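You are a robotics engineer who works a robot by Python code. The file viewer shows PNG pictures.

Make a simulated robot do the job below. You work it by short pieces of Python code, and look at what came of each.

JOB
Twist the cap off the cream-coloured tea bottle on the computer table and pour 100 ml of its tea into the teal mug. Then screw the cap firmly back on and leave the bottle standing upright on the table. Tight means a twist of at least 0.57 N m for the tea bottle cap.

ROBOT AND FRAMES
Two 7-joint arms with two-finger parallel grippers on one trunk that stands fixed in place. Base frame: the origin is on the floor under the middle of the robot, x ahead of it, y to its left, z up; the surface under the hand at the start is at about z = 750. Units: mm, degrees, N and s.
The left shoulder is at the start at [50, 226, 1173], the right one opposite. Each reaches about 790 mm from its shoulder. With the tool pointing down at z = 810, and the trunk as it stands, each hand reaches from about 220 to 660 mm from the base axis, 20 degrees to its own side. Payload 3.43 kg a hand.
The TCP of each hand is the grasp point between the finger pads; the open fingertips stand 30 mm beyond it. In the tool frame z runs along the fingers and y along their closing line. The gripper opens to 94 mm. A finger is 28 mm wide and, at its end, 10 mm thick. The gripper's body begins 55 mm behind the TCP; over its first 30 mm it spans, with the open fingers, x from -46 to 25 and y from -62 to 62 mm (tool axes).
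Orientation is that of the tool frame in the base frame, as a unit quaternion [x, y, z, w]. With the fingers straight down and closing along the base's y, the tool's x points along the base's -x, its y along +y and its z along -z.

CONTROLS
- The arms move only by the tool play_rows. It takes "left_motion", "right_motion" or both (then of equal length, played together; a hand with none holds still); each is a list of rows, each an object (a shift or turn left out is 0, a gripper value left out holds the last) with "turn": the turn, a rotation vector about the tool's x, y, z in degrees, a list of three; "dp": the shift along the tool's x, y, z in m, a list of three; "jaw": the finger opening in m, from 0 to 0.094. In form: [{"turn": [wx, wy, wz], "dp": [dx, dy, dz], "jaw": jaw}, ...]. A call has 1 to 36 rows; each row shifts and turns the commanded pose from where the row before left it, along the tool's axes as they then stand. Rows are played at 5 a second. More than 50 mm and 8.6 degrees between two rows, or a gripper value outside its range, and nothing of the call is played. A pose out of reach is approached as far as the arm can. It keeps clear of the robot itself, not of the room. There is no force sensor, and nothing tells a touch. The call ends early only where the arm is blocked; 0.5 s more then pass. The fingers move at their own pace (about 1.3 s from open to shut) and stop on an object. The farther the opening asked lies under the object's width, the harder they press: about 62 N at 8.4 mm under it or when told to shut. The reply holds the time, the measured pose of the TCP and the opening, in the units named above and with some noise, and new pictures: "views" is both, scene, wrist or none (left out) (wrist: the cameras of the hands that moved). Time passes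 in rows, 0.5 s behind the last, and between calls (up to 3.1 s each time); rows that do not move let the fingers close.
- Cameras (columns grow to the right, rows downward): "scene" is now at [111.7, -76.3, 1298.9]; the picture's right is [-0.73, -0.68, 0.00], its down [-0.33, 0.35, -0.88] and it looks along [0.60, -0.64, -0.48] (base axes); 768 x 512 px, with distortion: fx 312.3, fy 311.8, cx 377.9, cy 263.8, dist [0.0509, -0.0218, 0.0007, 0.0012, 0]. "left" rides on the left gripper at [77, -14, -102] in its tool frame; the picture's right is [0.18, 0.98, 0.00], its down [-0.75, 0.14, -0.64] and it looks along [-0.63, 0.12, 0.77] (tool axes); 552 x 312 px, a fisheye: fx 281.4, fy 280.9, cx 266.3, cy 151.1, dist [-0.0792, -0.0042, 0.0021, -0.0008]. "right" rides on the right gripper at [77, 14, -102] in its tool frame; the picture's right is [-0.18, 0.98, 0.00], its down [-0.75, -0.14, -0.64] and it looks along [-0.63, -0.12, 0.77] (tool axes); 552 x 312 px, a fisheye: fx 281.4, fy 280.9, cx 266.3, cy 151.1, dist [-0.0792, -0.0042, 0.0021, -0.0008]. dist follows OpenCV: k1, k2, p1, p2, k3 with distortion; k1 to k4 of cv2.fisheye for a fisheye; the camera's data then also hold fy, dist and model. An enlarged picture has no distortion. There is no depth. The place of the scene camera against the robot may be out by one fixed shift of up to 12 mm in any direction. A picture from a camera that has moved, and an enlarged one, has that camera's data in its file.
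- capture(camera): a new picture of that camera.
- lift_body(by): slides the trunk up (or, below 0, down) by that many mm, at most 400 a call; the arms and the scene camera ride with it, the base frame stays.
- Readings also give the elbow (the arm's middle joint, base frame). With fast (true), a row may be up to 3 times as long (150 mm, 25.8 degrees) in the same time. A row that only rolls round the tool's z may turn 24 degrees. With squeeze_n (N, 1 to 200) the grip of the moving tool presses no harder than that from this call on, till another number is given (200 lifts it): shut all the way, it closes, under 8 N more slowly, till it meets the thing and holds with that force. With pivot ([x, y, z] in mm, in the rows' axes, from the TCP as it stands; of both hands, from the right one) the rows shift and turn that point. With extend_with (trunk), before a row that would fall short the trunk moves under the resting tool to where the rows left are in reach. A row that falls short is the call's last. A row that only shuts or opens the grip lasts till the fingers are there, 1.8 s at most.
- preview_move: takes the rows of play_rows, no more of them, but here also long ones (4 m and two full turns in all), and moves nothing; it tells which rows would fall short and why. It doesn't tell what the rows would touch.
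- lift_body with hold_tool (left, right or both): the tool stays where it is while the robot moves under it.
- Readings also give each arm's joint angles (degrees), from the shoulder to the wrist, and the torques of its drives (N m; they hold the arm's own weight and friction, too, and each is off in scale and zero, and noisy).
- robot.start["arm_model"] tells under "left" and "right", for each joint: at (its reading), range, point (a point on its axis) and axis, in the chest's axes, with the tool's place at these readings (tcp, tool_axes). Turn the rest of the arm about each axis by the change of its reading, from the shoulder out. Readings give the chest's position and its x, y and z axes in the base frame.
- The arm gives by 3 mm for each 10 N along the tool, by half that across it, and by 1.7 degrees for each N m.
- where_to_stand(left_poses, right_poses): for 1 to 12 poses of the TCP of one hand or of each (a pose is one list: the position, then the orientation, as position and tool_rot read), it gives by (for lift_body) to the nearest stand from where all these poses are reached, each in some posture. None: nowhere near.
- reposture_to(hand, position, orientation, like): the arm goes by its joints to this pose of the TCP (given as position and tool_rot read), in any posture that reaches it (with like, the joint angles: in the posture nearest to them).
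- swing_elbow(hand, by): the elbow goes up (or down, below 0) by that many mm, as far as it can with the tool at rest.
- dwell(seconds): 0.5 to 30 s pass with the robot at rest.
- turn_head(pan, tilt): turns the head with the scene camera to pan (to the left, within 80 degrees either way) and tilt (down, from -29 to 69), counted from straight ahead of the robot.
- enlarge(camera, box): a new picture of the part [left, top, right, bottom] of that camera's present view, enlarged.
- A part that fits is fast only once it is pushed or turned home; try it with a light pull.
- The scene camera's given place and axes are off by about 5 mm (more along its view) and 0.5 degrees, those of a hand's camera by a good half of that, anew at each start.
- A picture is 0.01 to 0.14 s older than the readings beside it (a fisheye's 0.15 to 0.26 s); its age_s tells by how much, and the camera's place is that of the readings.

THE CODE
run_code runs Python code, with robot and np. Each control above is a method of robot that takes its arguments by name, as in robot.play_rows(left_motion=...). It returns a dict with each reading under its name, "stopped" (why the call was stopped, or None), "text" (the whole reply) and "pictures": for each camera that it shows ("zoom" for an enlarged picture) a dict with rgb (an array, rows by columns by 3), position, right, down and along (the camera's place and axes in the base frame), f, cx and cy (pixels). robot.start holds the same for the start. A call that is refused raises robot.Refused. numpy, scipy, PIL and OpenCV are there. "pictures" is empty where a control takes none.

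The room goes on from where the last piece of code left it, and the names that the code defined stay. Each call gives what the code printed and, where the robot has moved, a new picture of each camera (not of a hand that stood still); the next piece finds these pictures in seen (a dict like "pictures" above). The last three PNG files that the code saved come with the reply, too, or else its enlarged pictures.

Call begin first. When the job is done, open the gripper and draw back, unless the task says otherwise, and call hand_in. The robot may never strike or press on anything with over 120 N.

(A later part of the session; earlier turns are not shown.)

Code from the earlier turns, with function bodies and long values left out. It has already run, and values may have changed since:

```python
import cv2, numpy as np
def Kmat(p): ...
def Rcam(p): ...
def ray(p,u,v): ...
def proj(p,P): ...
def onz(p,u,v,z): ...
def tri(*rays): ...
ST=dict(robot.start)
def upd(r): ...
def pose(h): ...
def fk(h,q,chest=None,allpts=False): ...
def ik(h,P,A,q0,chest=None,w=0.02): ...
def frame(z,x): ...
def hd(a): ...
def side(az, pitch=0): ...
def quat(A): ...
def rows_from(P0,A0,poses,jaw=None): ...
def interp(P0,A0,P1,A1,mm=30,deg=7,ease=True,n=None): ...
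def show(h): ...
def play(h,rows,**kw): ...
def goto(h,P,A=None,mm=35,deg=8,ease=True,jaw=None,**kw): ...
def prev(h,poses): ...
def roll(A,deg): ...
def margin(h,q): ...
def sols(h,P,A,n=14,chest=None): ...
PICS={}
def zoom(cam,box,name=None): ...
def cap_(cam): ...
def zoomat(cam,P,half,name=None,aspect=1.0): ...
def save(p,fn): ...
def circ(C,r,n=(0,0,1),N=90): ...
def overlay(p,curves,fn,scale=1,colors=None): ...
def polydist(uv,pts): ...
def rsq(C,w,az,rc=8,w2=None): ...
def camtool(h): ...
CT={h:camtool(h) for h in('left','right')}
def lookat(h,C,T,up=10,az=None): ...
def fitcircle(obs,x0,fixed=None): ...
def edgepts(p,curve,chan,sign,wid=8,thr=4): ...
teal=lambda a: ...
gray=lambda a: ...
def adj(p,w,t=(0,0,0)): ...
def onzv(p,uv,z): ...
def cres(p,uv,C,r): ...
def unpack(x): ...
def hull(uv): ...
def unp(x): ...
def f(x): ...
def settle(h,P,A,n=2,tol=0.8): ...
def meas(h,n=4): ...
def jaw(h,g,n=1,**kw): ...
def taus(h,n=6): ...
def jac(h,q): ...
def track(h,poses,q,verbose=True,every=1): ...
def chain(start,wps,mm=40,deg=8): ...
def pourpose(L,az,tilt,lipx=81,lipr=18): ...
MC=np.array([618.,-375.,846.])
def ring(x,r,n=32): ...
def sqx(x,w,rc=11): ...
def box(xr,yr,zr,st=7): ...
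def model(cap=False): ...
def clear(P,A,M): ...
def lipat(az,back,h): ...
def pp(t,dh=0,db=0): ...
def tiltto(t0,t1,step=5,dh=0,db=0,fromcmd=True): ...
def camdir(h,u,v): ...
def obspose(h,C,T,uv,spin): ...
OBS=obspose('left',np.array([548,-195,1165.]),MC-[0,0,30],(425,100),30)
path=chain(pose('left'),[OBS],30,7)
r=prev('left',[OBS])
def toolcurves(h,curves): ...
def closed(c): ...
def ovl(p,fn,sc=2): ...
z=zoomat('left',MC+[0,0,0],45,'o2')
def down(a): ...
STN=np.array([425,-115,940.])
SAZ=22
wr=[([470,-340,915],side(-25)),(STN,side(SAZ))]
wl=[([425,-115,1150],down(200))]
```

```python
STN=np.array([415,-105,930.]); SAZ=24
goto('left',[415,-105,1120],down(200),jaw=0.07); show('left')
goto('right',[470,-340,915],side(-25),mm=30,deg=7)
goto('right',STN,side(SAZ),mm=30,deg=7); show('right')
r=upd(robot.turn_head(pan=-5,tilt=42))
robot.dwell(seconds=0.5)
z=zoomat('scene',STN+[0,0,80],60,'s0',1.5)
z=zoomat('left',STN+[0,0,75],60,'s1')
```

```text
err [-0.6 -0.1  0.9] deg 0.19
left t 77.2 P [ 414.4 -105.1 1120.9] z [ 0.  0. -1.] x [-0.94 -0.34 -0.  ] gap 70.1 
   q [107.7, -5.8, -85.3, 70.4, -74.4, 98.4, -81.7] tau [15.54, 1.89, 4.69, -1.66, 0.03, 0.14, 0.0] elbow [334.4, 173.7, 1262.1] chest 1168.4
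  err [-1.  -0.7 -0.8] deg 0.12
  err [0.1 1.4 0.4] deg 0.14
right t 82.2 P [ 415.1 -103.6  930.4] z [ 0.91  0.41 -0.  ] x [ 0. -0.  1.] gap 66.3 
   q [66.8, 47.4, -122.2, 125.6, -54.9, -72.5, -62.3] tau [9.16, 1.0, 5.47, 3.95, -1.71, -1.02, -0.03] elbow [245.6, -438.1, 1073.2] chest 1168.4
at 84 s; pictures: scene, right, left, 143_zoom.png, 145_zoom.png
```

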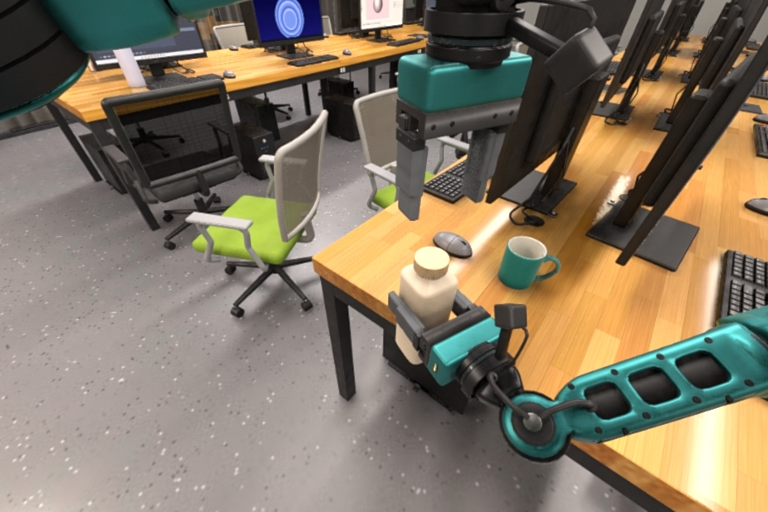

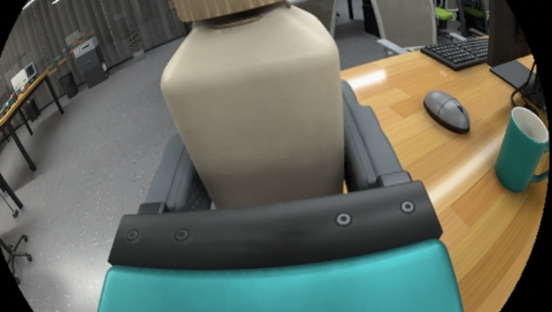

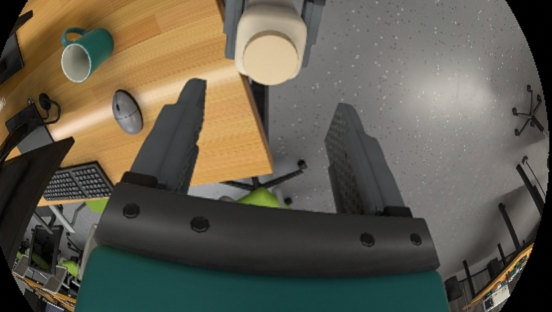

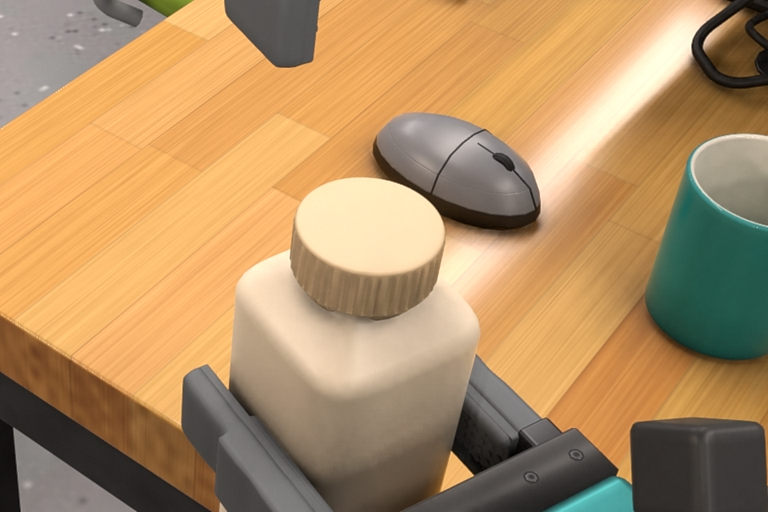

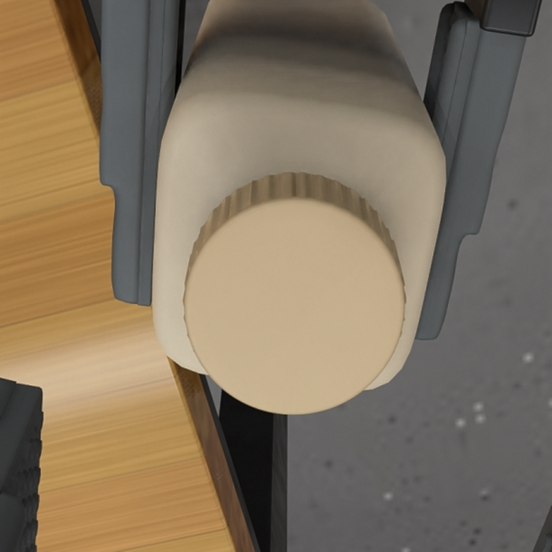

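```python
def rollrows(deg,step=20,dz=0):
    n=int(np.ceil(abs(deg)/step)); 
    return [({'turn':[0,0,deg/n]} if dz==0 else {'turn':[0,0,deg/n],'dp':[0,0,dz/1000/n]}) for i in range(n)]
goto('left',[415,-104,1065],down(200),mm=20,jaw=0.08)
play('left',rollrows(75)); 
LV={}
for i in range(4):
    upd(robot.dwell(seconds=0.5)); P,A=pose('left'); show('left')
    LV[i]=(P,A); z=zoomat('left',STN+[0,0,82],70,'c%d'%i)
    if i<3: play('left',rollrows(-90))
show('right')
im=np.vstack([np.hstack([PICS['c0']['rgb'],PICS['c1']['rgb']]),np.hstack([PICS['c2']['rgb'],PICS['c3']['rgb']])]); save(im,'c.png')
```

```text
err [ 0.  -0.4 -0.5] deg 0.22
left t 87.4 P [ 414.9 -105.2 1064.2] z [-0. -0. -1.] x [-0.57  0.82 -0.  ] gap 80.2 
   q [99.7, -4.7, -86.0, 74.7, -81.1, 95.3, -154.9] tau [15.31, 0.72, 5.11, -1.37, 0.01, 0.11, 0.02] elbow [344.3, 180.8, 1225.3] chest 1171.6
left t 89.3 P [ 414.9 -104.4 1064.8] z [ 0.  0. -1.] x [-0.82 -0.57 -0.  ] gap 80.2 
   q [104.0, -4.5, -90.9, 74.9, -75.9, 91.5, -65.5] tau [14.8, 1.04, 4.86, -1.95, -0.07, 0.03, -0.11] elbow [340.1, 180.2, 1242.9] chest 1168.6
left t 91.1 P [ 414.7 -104.7 1064.1] z [-0. -0. -1.] x [ 0.57 -0.82  0.  ] gap 80.2 
   q [108.4, -4.9, -96.4, 74.8, -70.2, 87.3, 23.1] tau [14.86, 2.23, 4.72, -2.25, 0.01, 0.02, -0.09] elbow [335.6, 180.3, 1261.2] chest 1168.6
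left t 93.2 P [ 414.9 -104.8 1064. ] z [ 0. -0. -1.] x [ 0.82  0.57 -0.  ] gap 80.2 
   q [115.6, -6.3, -105.8, 75.0, -60.2, 80.1, 110.1] tau [14.59, 2.66, 4.25, -3.04, -0.06, 0.09, -0.05] elbow [323.2, 173.5, 1292.7] chest 1168.6
right t 93.2 P [ 415.2 -103.9  930.3] z [0.92 0.4  0.  ] x [ 0. -0.  1.] gap 66.3 
   q [66.8, 47.5, -122.2, 125.6, -54.9, -72.5, -62.3] tau [9.52, 1.62, 5.29, 4.02, -1.67, -0.9, 0.01] elbow [248.4, -439.6, 1075.0] chest 1168.6
at 93 s; pictures: scene, left, c.png
```

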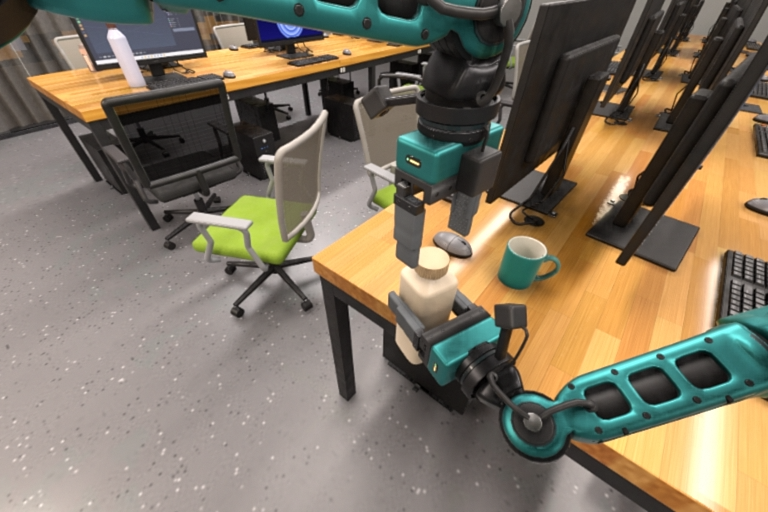

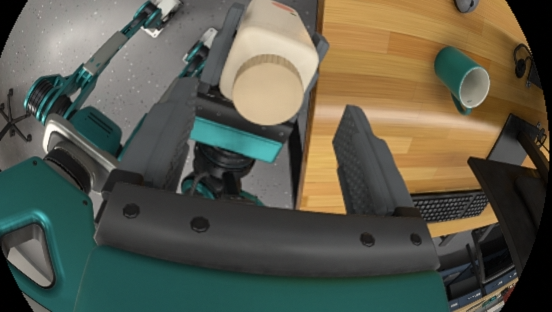

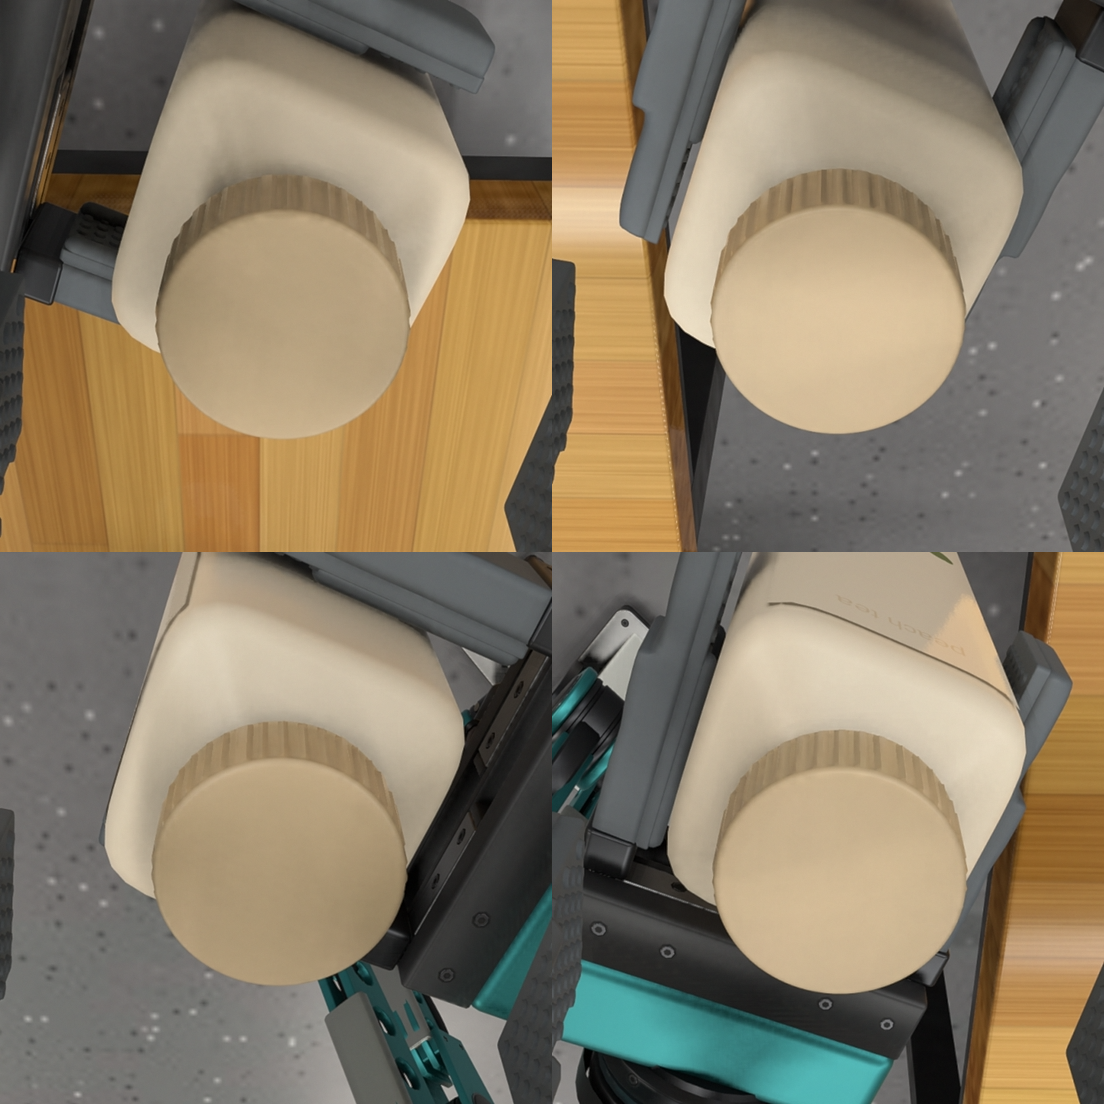

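```python
pts={'c0':[(158,325),(285,210),(409,325),(285,438),(195,405),(372,405)],'c1':[(161,318),(288,206),(412,318),(288,433),(197,399),(377,399)],
'c2':[(154,319),(280,207),(405,319),(280,433),(191,400),(369,400)],'c3':[(162,328),(289,216),(414,328),(289,441),(199,408),(378,408)]}
offs=[]
for i in range(4):
    k='c%d'%i; P,A=LV[i]
    c,e=fitcircle({k:pts[k]},[415,-104,1013,21.5],{2:1013}); 
    t=A.T@(c[:3]-P); offs.append((t,A,c[:3]-P)); print(c,round(e,2),'tool',t,'base',c[:3]-P)
print('mean tool',np.mean([o[0] for o in offs],0),'mean base',np.mean([o[2] for o in offs],0))
print(fitcircle(pts,[415,-104,1013,21.5]))
z=zoom('left',[150,50,400,220],'lf')
```

```text
[ 419.41 -107.37 1013.     22.17] 0.17 tool [-4.31  2.77 51.19] base [  4.51  -2.17 -51.2 ]
[ 416.4  -100.3  1013.     22.02] 0.49 tool [-3.58  2.5  51.8 ] base [  1.5   4.1 -51.8]
[ 411.   -102.28 1013.     22.02] 0.53 tool [-4.15  1.56 51.1 ] base [ -3.7    2.42 -51.1 ]
[ 412.31 -110.23 1013.     22.05] 0.42 tool [-5.18  2.76 51.02] base [ -2.59  -5.43 -51.  ]
mean tool [-4.3   2.4  51.28] mean base [ -0.07  -0.27 -51.27]
(array([ 414.73, -105.43, 1021.99,   20.82]), np.float64(6.93289185088175))
at 93 s; pictures: 165_zoom.png
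```

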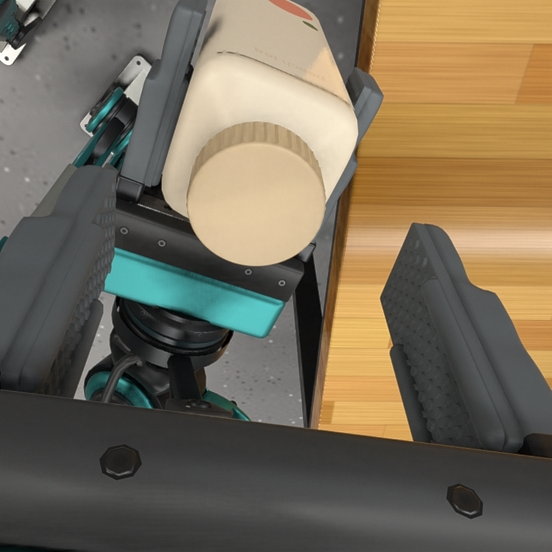

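```python
P,A=pose('left'); p=PICS['lf']
for uv in[(414,223),(381,297),(116,168),(106,262)]:
    o,d=ray(p,*uv); o=A.T@(o-P); d=A.T@d; print(uv,o+d*(30-o[2])/d[2])
play('left',rollrows(277)); show('left')
P,A=pose('left')
goto('left',[415,-104.8,1042],down(118),mm=10); robot.dwell(seconds=0.5); show('left')
z=zoom('left',[150,20,400,220],'lf2')
z=zoomat('scene',STN+[0,0,80],45,'s2',1.5)
```

```text
(414, 223) [10.07 44.96 30.  ]
(381, 297) [-16.89  44.73  30.  ]
(116, 168) [ 11.17 -37.98  30.  ]
(106, 262) [-19.46 -40.25  30.  ]
left t 96.4 P [ 415.  -103.2 1064.2] z [-0.   -0.01 -1.  ] x [-0.47  0.89 -0.01] gap 80.2 
   q [99.3, -4.5, -85.3, 75.2, -82.0, 95.8, -161.8] tau [16.05, 1.24, 4.9, -1.0, -0.09, 0.0, 0.03] elbow [350.8, 183.3, 1219.0] chest 1171.5
  err [ 0.6 -0.1  0.5] deg 0.32
left t 97.5 P [ 415.6 -104.9 1042.5] z [ 0.01  0.   -1.  ] x [-0.47  0.88 -0.  ] gap 80.2 
   q [97.4, -4.8, -87.1, 75.7, -83.6, 94.1, -161.3] tau [14.82, 0.4, 4.66, -0.92, -0.06, -0.01, -0.04] elbow [346.3, 179.9, 1209.4] chest 1171.5
at 98 s; pictures: scene, right, left, 169_zoom.png, 171_zoom.png
```

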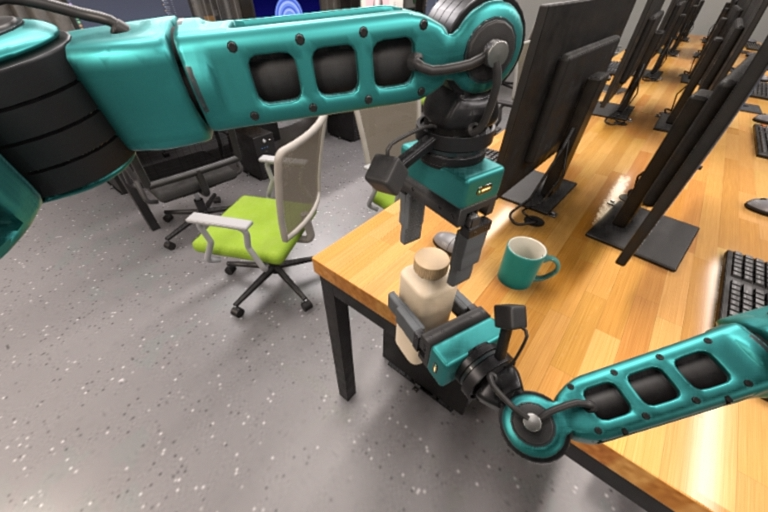

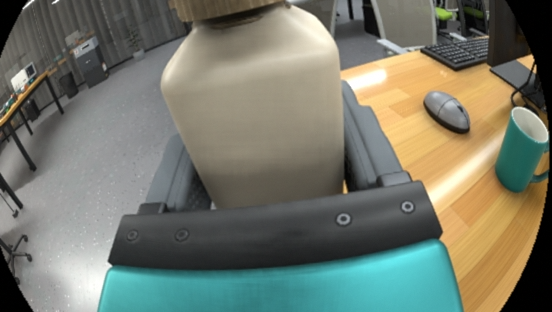

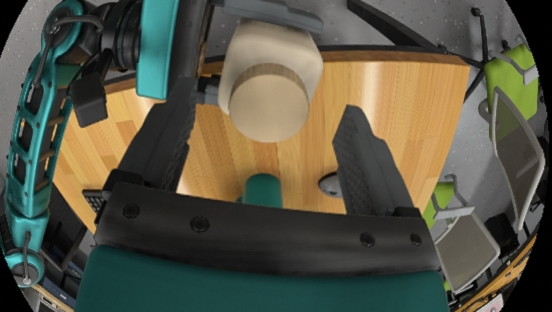

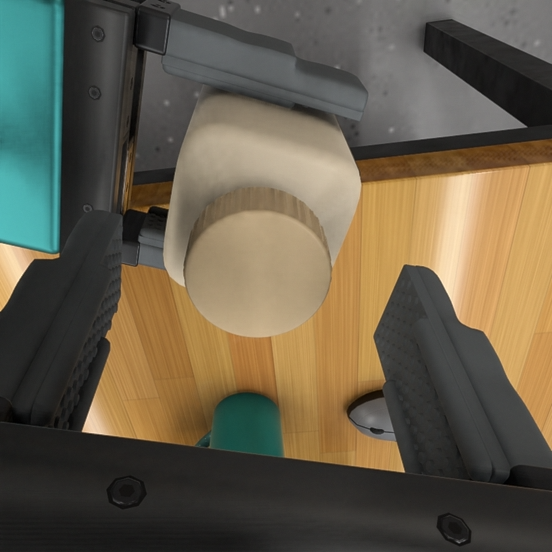

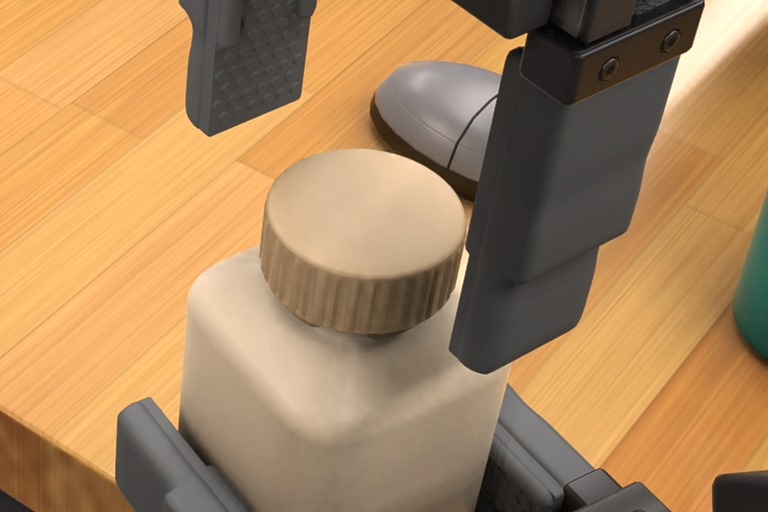

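```python
play('left',[{'dp':[0,0,0.004]}]*4); show('left')
jaw('left',0.052,squeeze_n=200); show('left')
z=zoom('left',[170,30,380,200],'lf3')
print(taus('left',3),taus('right',3))
jaw('left',0.0,2,squeeze_n=200); show('left'); show('right')
print(taus('left',3),taus('right',3))
z=zoomat('scene',STN+[0,0,80],45,'s3',1.5)
z=zoom('right',[140,0,380,130],'rn0')
CAP0=pose('left'); RST=pose('right'); QL0=list(ST['left_joint angles']); QR0=list(ST['right_joint angles'])
```

```text
left t 99.1 P [ 413.9 -105.4 1026.6] z [ 0.01  0.   -1.  ] x [-0.47  0.88 -0.  ] gap 80.2 
   q [95.9, -4.7, -88.3, 76.4, -84.8, 92.6, -160.9] tau [15.37, 0.78, 4.89, -0.48, -0.05, 0.02, 0.03] elbow [349.1, 180.3, 1202.0] chest 1171.5
left t 99.9 P [ 414.3 -105.3 1027.2] z [ 0.01  0.   -1.  ] x [-0.47  0.88 -0.  ] gap 52.2 
   q [96.0, -4.7, -88.2, 76.3, -84.7, 92.7, -160.9] tau [15.93, -0.01, 5.14, -0.94, 0.04, 0.1, 0.01] elbow [352.4, 182.9, 1203.0] chest 1171.5
(array([15.41,  0.58,  5.13, -0.92,  0.02,  0.07, -0.03]), array([0.11, 0.13, 0.21, 0.12, 0.01, 0.02, 0.01])) (array([ 9.52,  1.38,  5.29,  4.01, -1.66, -0.92,  0.  ]), array([0.02, 0.01, 0.02, 0.01, 0.  , 0.  , 0.01]))
left t 104.0 P [ 414.1 -105.4 1027. ] z [ 0.01  0.   -1.  ] x [-0.47  0.88 -0.  ] gap 41.7 
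   q [96.0, -4.7, -88.2, 76.4, -84.7, 92.7, -160.9] tau [15.14, 0.86, 5.0, -0.9, 0.22, 0.16, -0.07] elbow [352.4, 182.9, 1203.0] chest 1171.5
right t 104.0 P [ 414.9 -103.9  930.2] z [0.91 0.4  0.  ] x [0. 0. 1.] gap 66.3 
   q [66.7, 47.4, -122.2, 125.4, -55.1, -72.6, -62.2] tau [9.67, 1.16, 5.55, 3.9, -1.62, -0.95, 0.02] elbow [248.4, -439.6, 1075.0] chest 1171.5
(array([15.11,  0.35,  4.96, -0.5 ,  0.25,  0.16, -0.01]), array([0.11, 0.27, 0.14, 0.09, 0.02, 0.02, 0.02])) (array([ 9.83,  1.54,  5.64,  3.88, -1.67, -1.04,  0.03]), array([0.04, 0.04, 0.04, 0.03, 0.  , 0.  , 0.  ]))
at 107 s; pictures: scene, right, left, 175_zoom.png, 190_zoom.png, 191_zoom.png
```

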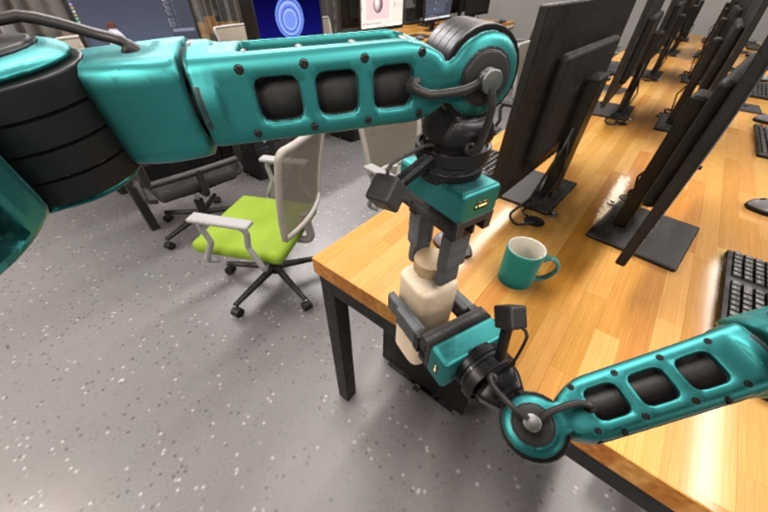

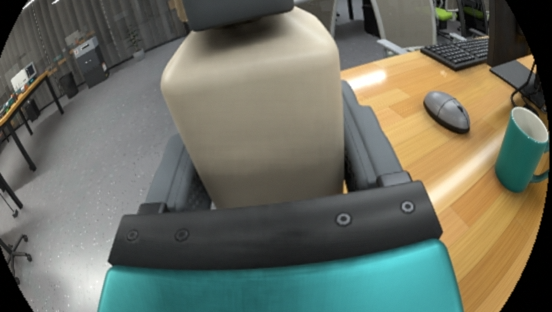

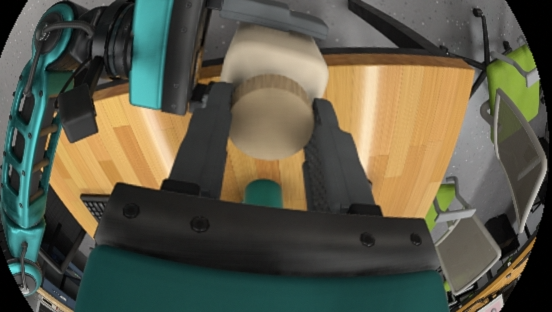

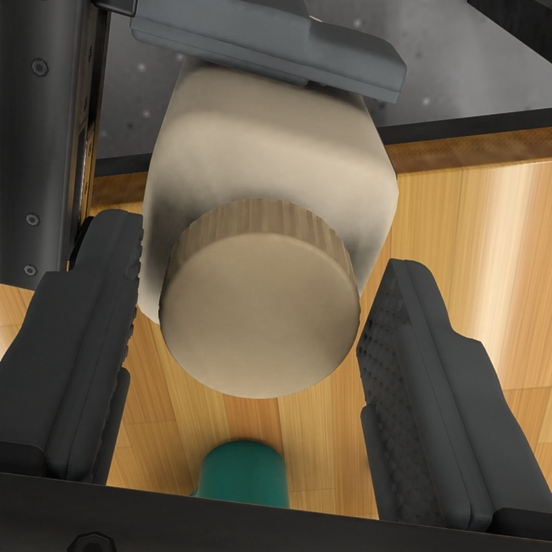

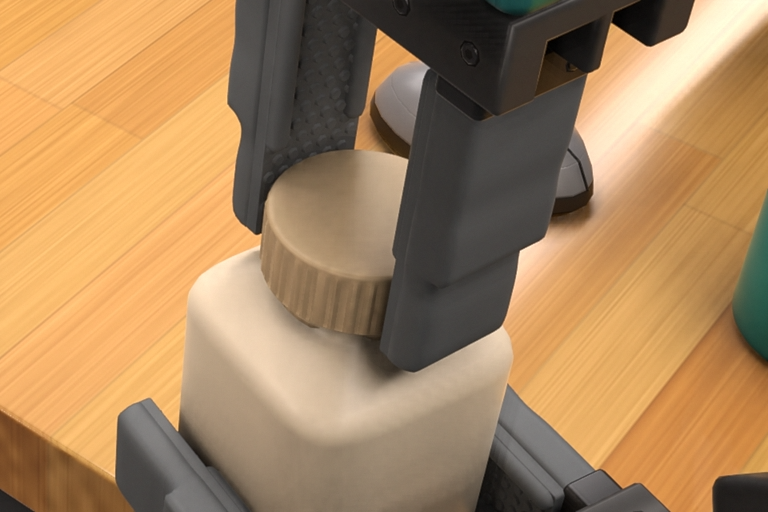

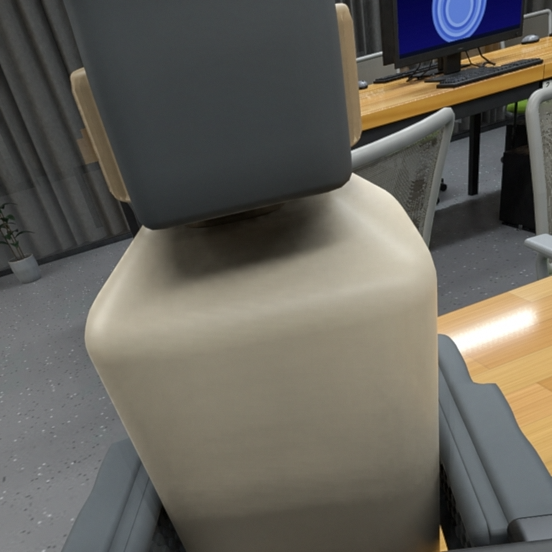

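```python
def laz():
    P,A=pose('left'); return np.degrees(np.arctan2(A[1,0],A[0,0]))%360
def raz():
    P,A=pose('right'); return np.degrees(np.arctan2(A[1,2],A[0,2]))
def line():
    print('az %.1f'%laz(),'L',np.array(ST['left_position']),'R',np.array(ST['right_position']),'raz %.1f'%raz(),'q7',ST['left_joint angles'][6],'tl',np.array(ST['left_joint torques'])[[0,4,5,6]],'tr',np.array(ST['right_joint torques'])[[0,3,4,5,6]],'gaps',ST['left_finger_gap'],ST['right_finger_gap'])
line()
for i in range(8):
    play('left',[{'turn':[0,0,-1.5]}]); line()
for i in range(3):
    play('left',[{'turn':[0,0,-3]}]*2); line()
z=zoomat('scene',STN+[0,0,80],45,'s4',1.5)
z=zoom('right',[140,0,380,130],'rn1')
```

```text
az 118.0 L [ 414.1 -105.3 1027. ] R [ 414.9 -103.9  930.3] raz 23.7 q7 -160.9 tl [15.36  0.24  0.19 -0.04] tr [ 9.87  3.92 -1.68 -1.03  0.03] gaps 41.7 66.3
az 118.8 L [ 414.2 -105.2 1026.7] R [ 415.  -103.6  930. ] raz 24.6 q7 -160.0 tl [15.54  0.17  0.08  0.43] tr [10.52  4.3  -1.8  -1.3  -0.02] gaps 41.7 66.3
az 119.6 L [ 414.9 -105.3 1026.1] R [ 415.  -103.2  930.2] raz 25.1 q7 -159.2 tl [14.23 -0.01 -0.06  0.79] tr [10.89  3.86 -1.83 -1.71 -0.01] gaps 41.7 66.3
az 120.8 L [ 414.8 -105.4 1026.4] R [ 414.9 -103.2  930.5] raz 25.6 q7 -158.1 tl [14.83 -0.02 -0.15  0.87] tr [10.58  3.76 -1.52 -1.79 -0.03] gaps 41.7 66.3
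az 122.1 L [ 414.8 -105.4 1026.1] R [ 414.9 -103.3  930.2] raz 25.7 q7 -156.9 tl [14.34  0.02 -0.17  1.05] tr [10.27  3.88 -1.49 -1.92 -0.08] gaps 41.7 66.3
az 123.5 L [ 414.9 -105.3 1026.3] R [ 415.  -103.2  930.3] raz 25.6 q7 -155.3 tl [15.02  0.12 -0.03  1.03] tr [10.5   4.02 -1.43 -1.96 -0.1 ] gaps 41.7 66.3
az 125.2 L [ 414.9 -105.3 1026.2] R [ 414.9 -103.3  930.2] raz 25.5 q7 -153.6 tl [14.97  0.   -0.09  1.01] tr [10.15  3.81 -1.56 -2.05 -0.08] gaps 41.7 66.3
az 126.8 L [ 415.  -105.3 1026. ] R [ 414.9 -103.3  930. ] raz 25.6 q7 -152.1 tl [14.74  0.03 -0.13  0.98] tr [10.58  4.   -1.67 -2.15 -0.08] gaps 41.7 66.3
az 128.3 L [ 415.1 -105.2 1026.5] R [ 415.1 -103.2  930.5] raz 25.3 q7 -150.6 tl [14.87  0.11  0.    0.92] tr [10.37  4.01 -1.54 -2.04 -0.08] gaps 41.7 66.3
az 134.8 L [ 415.1 -105.8 1027. ] R [ 415.3 -103.4  930.1] raz 25.1 q7 -144.2 tl [14.64  0.05 -0.08  0.56] tr [10.35  4.46 -1.94 -1.72 -0.17] gaps 41.7 66.3
az 141.6 L [ 415.  -105.4 1027.1] R [ 414.9 -103.3  930.1] raz 24.2 q7 -137.4 tl [13.39  0.49  0.2   0.31] tr [10.93  4.15 -2.02 -1.69 -0.07] gaps 41.7 66.3
az 148.2 L [ 415.3 -105.5 1027.2] R [ 415.3 -103.7  930.1] raz 23.8 q7 -130.9 tl [14.8   0.18  0.03  0.07] tr [10.47  4.7  -2.19 -1.23 -0.06] gaps 41.7 66.3
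at 113 s; pictures: scene, right, left, 205_zoom.png, 206_zoom.png
```

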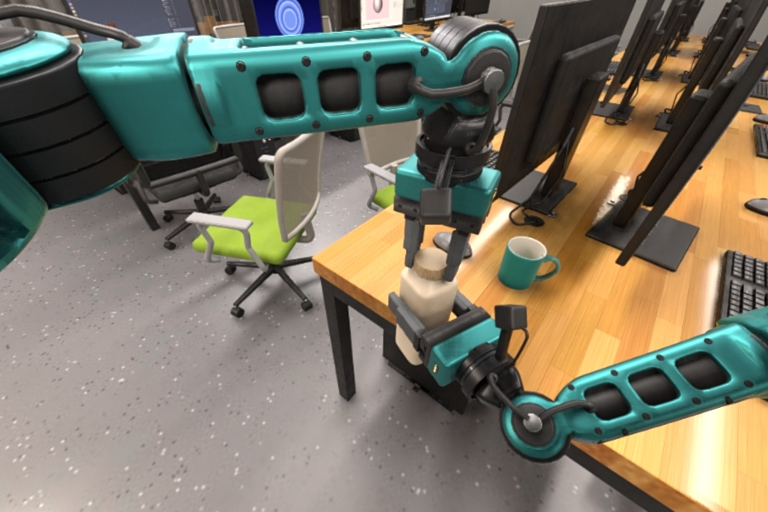

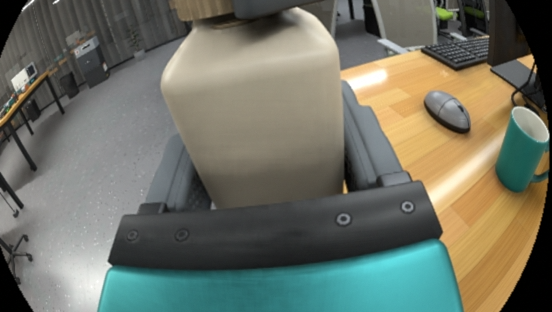

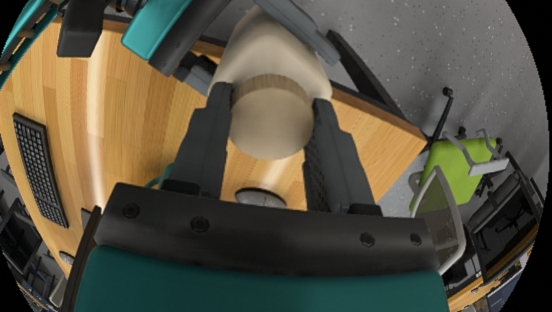

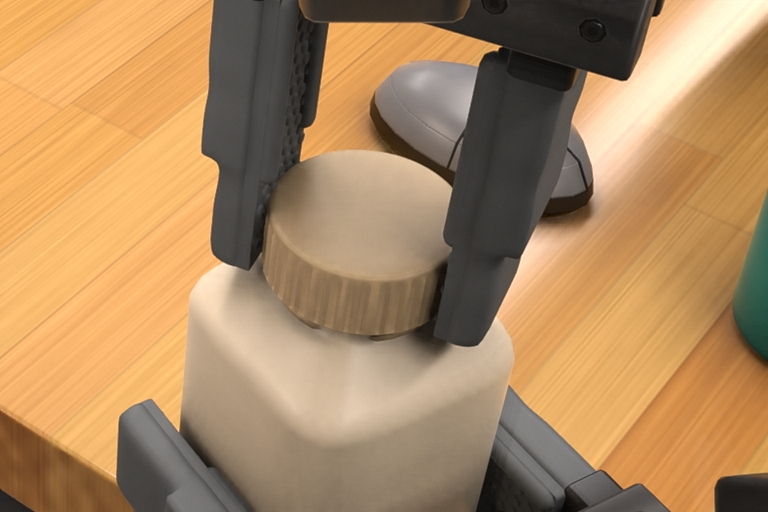

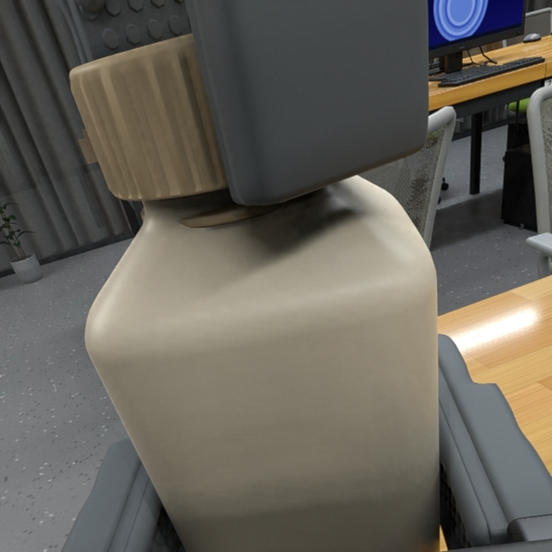

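```python
UN=[]
for i in range(9):
    t5=ST['right_joint torques'][4]
    dz=0.3+np.clip((-1.6-t5)*0.9,-0.3,0.6)
    play('left',rollrows(-30,10,-dz)); line(); UN.append((laz(),dz,ST['left_position'][2]-ST['right_position'][2]))
print(UN)
z=zoomat('scene',STN+[0,0,80],45,'s5',1.5)
z=zoom('right',[140,0,380,130],'rn2')
```

```text
az 178.2 L [ 416.4 -104.6 1028.7] R [ 416.4 -104.6  931.1] raz 23.7 q7 -101.3 tl [15.01  0.25 -0.5  -0.01] tr [10.68  4.96 -2.14 -0.7  -0.08] gaps 41.7 66.3
az 208.1 L [ 414.6 -105.7 1029.2] R [ 415.4 -104.9  930.2] raz 23.6 q7 -71.0 tl [14.12  0.33 -0.85  0.02] tr [10.03  4.74 -2.09 -0.54 -0.16] gaps 41.7 66.3
az 238.2 L [ 415.7 -104.7 1029.3] R [ 414.2 -105.7  930. ] raz 23.7 q7 -41.5 tl [15.3   0.09 -0.88  0.08] tr [10.44  5.31 -2.32 -0.34 -0.31] gaps 41.7 66.3
az 268.4 L [ 413.4 -105.8 1029.6] R [ 414.2 -105.8  930.4] raz 23.5 q7 -11.3 tl [15.24 -0.06 -0.8  -0.03] tr [ 9.74  4.95 -2.16 -0.28 -0.43] gaps 41.7 66.3
az 298.2 L [ 413.7 -105.4 1030. ] R [ 416.9 -105.6  931.1] raz 23.7 q7 17.9 tl [16.01 -0.47 -0.69  0.06] tr [ 9.79  5.31 -2.27 -0.34 -0.42] gaps 41.7 66.3
az 328.4 L [ 413.7 -107.  1030.9] R [ 416.  -104.4  931.2] raz 23.7 q7 47.8 tl [15.72 -0.24 -0.55  0.08] tr [ 9.4   5.   -2.09 -0.13 -0.47] gaps 41.7 66.3
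az 358.3 L [ 414.  -107.2 1031.2] R [ 416.2 -104.   931.2] raz 23.7 q7 77.2 tl [16.26 -0.33 -0.34  0.03] tr [ 9.18  4.62 -2.33 -0.56 -0.38] gaps 41.7 66.3
az 28.4 L [ 414.2 -105.5 1032.2] R [ 416.2 -104.8  931. ] raz 23.7 q7 106.8 tl [14.85 -0.27 -0.19  0.02] tr [ 8.67  4.37 -2.01 -0.66 -0.18] gaps 41.7 66.3
az 58.4 L [ 415.5 -106.1 1033.5] R [ 414.8 -104.4  929.5] raz 23.8 q7 135.7 tl [15.18 -0.04  0.13 -0.03] tr [ 9.45  4.17 -1.81 -0.96 -0.07] gaps 41.7 66.3
[(np.float64(178.16717698233634), np.float64(0.831), 97.60000000000002), (np.float64(208.12694076824184), np.float64(0.786), 99.0), (np.float64(238.15225675575192), np.float64(0.7409999999999998), 99.29999999999995), (np.float64(268.3787135858668), np.float64(0.8999999999999999), 99.19999999999993), (np.float64(298.2492447562789), np.float64(0.804), 98.89999999999998), (np.float64(328.4245418930027), np.float64(0.8999999999999999), 99.70000000000005), (np.float64(358.281951185418), np.float64(0.7409999999999998), 100.0), (np.float64(28.350039471080667), np.float64(0.8999999999999999), 101.20000000000005), (np.float64(58.40924153921673), np.float64(0.6689999999999997), 104.0)]
at 121 s; pictures: scene, right, left, 218_zoom.png, 219_zoom.png
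```

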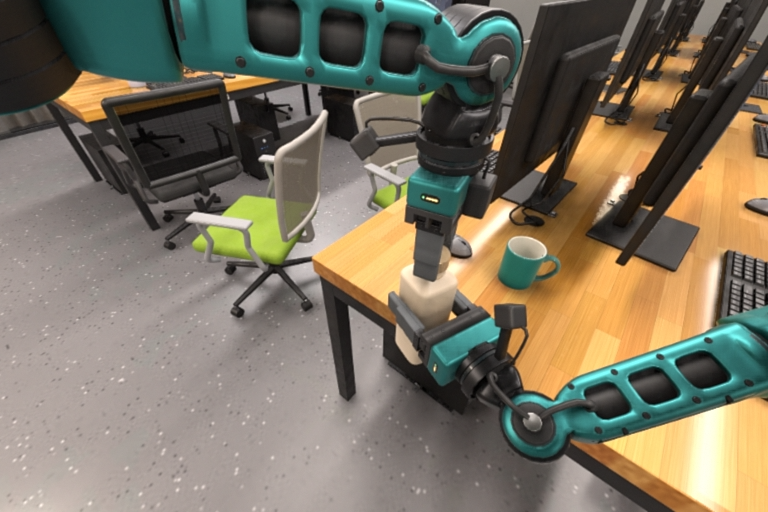

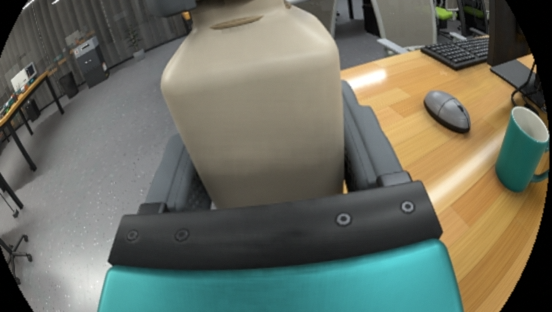

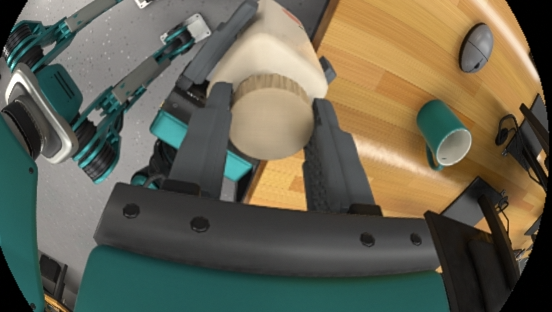

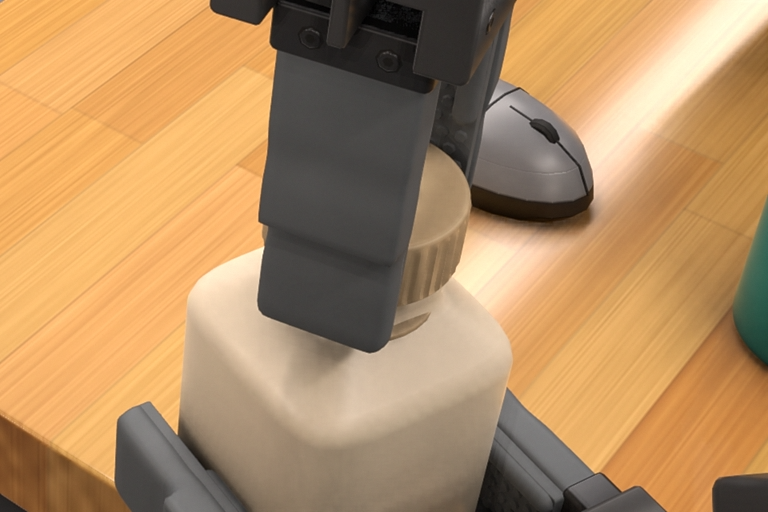

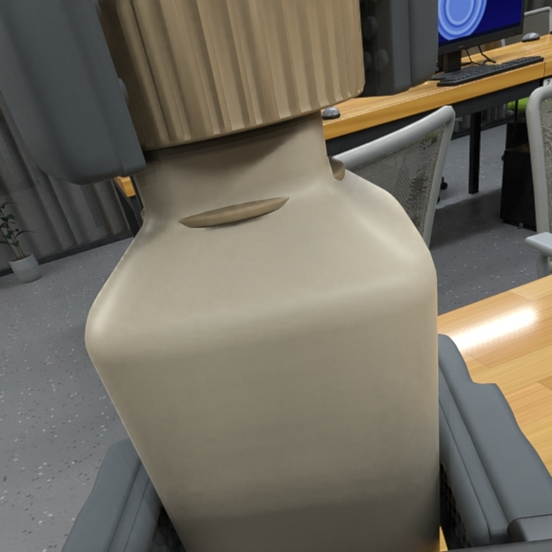

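```python
play('left',rollrows(-24,8,-0.6)); line()
CAP1=pose('left'); RST1=pose('right')
for i in range(3):
    play('left',[{'dp':[0,0,-0.0012]}]); line()
z=zoom('right',[140,0,380,130],'rn3')
```

```text
az 82.5 L [ 413.9 -105.6 1034.1] R [ 414.7 -104.6  929.5] raz 23.7 q7 158.9 tl [15.31 -0.03  0.02 -0.04] tr [ 9.41  4.05 -1.63 -0.89  0.  ] gaps 41.7 66.3
az 82.1 L [ 414.7 -106.7 1035.8] R [ 414.8 -104.5  929.5] raz 23.8 q7 158.7 tl [15.7   0.02  0.14 -0.09] tr [ 9.65  4.01 -1.67 -0.91  0.01] gaps 41.7 66.3
az 82.1 L [ 415.2 -107.5 1035.4] R [ 414.8 -104.6  929.6] raz 23.7 q7 158.6 tl [15.3   0.04  0.13 -0.02] tr [ 9.51  4.1  -1.66 -0.92  0.01] gaps 41.7 66.3
az 82.1 L [ 416.  -107.3 1038.4] R [ 414.8 -104.6  929.6] raz 23.8 q7 158.5 tl [15.43  0.05  0.16 -0.04] tr [ 9.45  4.08 -1.66 -0.91  0.01] gaps 41.7 66.3
at 124 s; pictures: scene, right, left, 225_zoom.png
```

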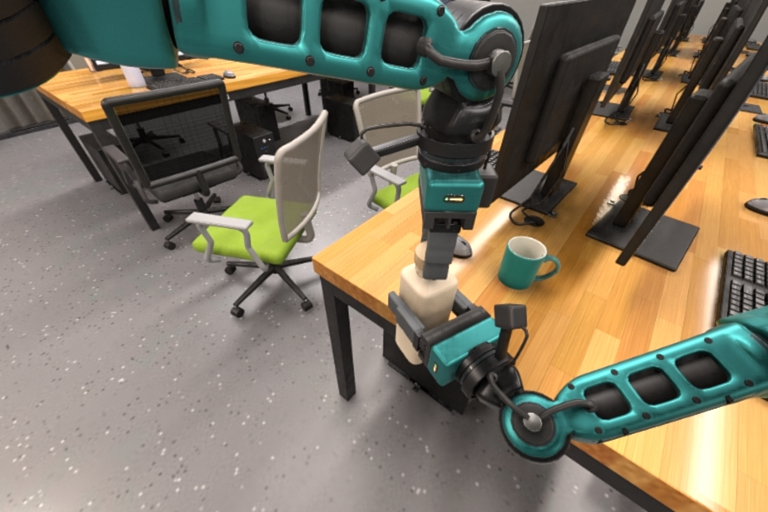

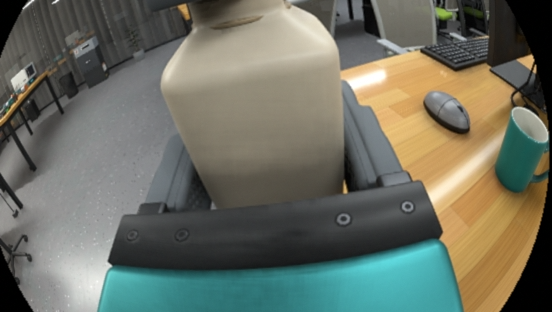

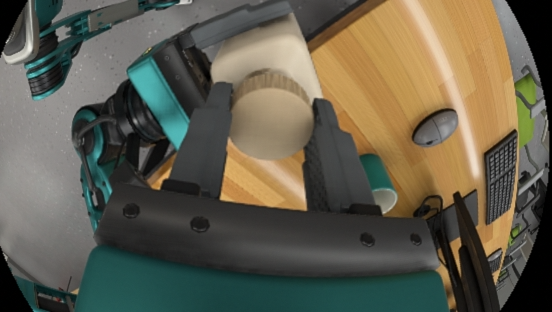

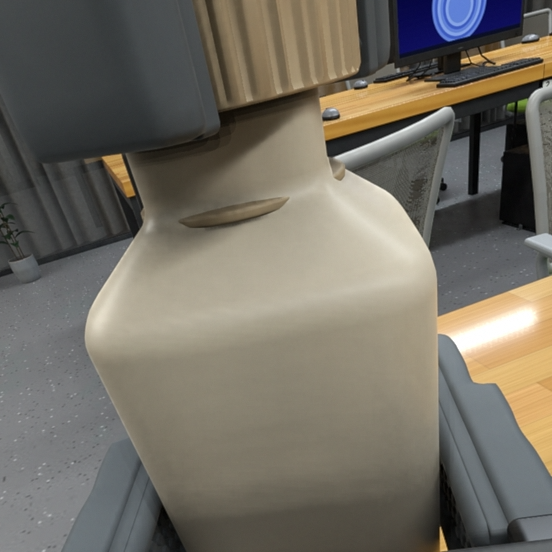

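```python
play('left',[{'dp':[0,0,-0.003]}]*4); line()
play('left',[{'dp':[0,0,-0.012]}]*4); line()
robot.dwell(seconds=0.5)
z=zoomat('scene',STN+[0,0,90],45,'s6',1.5)
play('left',rollrows(152,20)); line()
A=side(-70,73); C=np.array([415,-105,1215.])+hd(-70)*-6
P=C-A@CT['left'][0]; print(P)
prev('left',[(P,A)])
goto('left',P,A,mm=25,deg=6); robot.dwell(seconds=0.5); show('left')
z=zoomat('left',STN+[0,0,70],45,'in0')
```

```text
az 82.1 L [ 415.9 -106.5 1049.6] R [ 414.8 -104.6  929.5] raz 23.9 q7 158.1 tl [15.43  0.02  0.2  -0.05] tr [ 9.54  4.04 -1.66 -0.91  0.  ] gaps 41.7 66.3
az 82.1 L [ 415.7 -105.1 1097.2] R [ 414.7 -104.6  929.6] raz 23.7 q7 156.3 tl [15.08  0.05  0.12 -0.03] tr [ 9.54  4.06 -1.63 -0.92 -0.01] gaps 41.7 66.3
az 290.0 L [ 414.9 -106.3 1098.6] R [ 414.8 -104.6  929.5] raz 23.8 q7 8.6 tl [15.2  -0.03 -0.05  0.02] tr [ 9.56  3.98 -1.67 -0.9   0.01] gaps 41.7 66.3
[ 383.36  -63.38 1095.12]
every row is in reach
  err [ 1.04 -0.62 -0.82] deg 0.26
left t 129.9 P [ 384.4  -64.  1094.3] z [ 0.1  -0.27 -0.96] x [ 0.33 -0.9   0.29] gap 41.7 
   q [104.4, 14.0, -85.4, 101.9, -80.2, 79.0, 19.5] tau [14.27, 0.29, 5.79, -2.04, -0.03, -0.11, -0.07] elbow [338.5, 280.7, 1245.3] chest 1169.6
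at 130 s; pictures: scene, right, left, 231_zoom.png, 237_zoom.png
```

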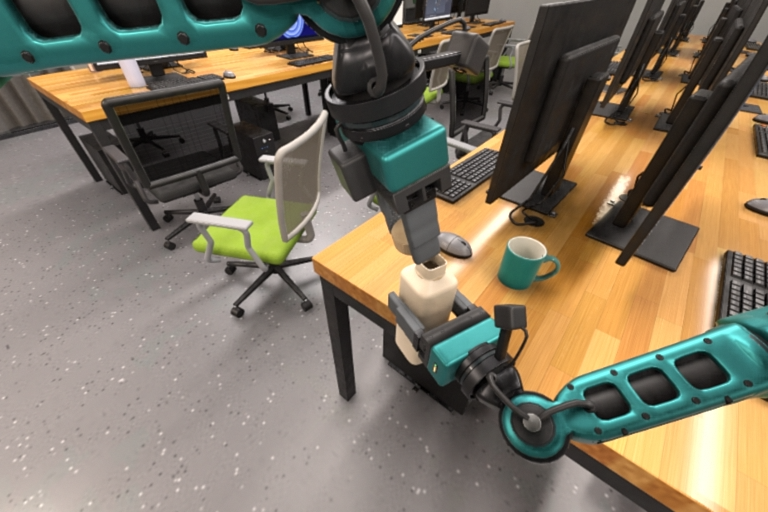

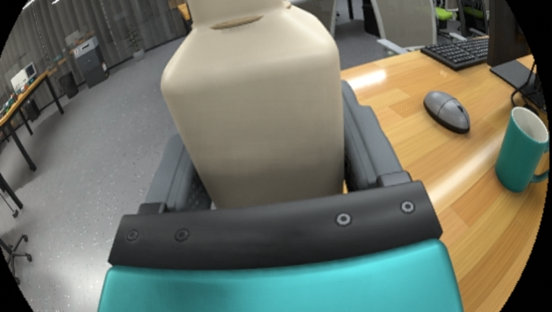

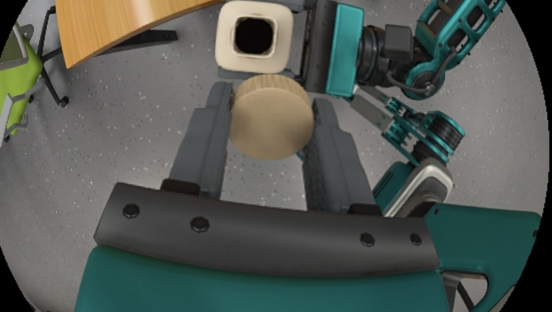

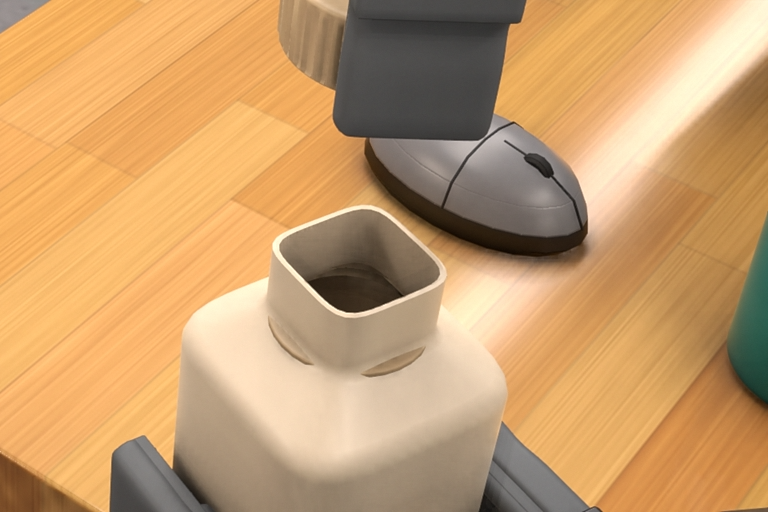

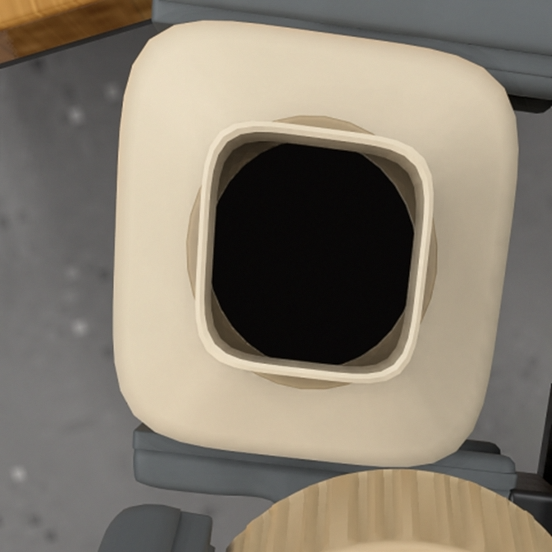

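```python
p=PICS['in0']; print([onz(p,*uv,1011) for uv in[(197,248),(431,262),(315,125),(305,381)]])
goto('right',[470,-340,915],side(-25),mm=22,deg=5)
goto('right',*pp(0),mm=18,deg=5); show('right')
OBS=obspose('left',np.array([555,-205,1150.]),MC-[0,0,30],(415,100),30)
r=prev('left',[OBS])
if 'every row' not in r['text']: OBS=obspose('left',np.array([548,-195,1165.]),MC-[0,0,30],(425,100),30)
goto('left',*OBS); show('left')
upd(robot.turn_head(pan=-35,tilt=35))
robot.dwell(seconds=1)
z=zoomat('left',MC+[0,0,-20],36,'e0')
```

```text
[array([ 423.3 ,  -96.04, 1011.  ]), array([ 394.82, -110.64, 1011.  ]), array([ 416.71, -117.08, 1011.  ]), array([ 402.28,  -88.42, 1011.  ])]
  err [-0.5  0.6  0.9] deg 0.46
  err [ 0.85 -0.07 -1.1 ] deg 0.26
right t 136.8 P [ 510.3 -442.9  898.9] z [ 0.53 -0.85 -0.  ] x [ 0. -0.  1.] gap 66.3 
   q [60.3, 50.5, -100.5, 89.2, -13.1, -102.6, -56.5] tau [11.74, 3.63, 5.3, 0.66, -1.63, -0.99, 0.04] elbow [228.8, -447.0, 1064.1] chest 1171.1
every row is in reach
  err [-2.88 -0.41  0.14] deg 0.23
left t 139.8 P [ 623.2 -214.1 1043.3] z [ 0.7  -0.56 -0.45] x [-0.14 -0.72  0.68] gap 41.7 
   q [88.0, -11.3, -96.5, 52.3, -133.7, 31.0, 12.5] tau [17.98, -0.08, 4.37, -0.36, -0.44, -0.4, -0.02] elbow [345.2, 145.6, 1156.4] chest 1171.1
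at 142 s; pictures: scene, right, left, 246_zoom.png
```

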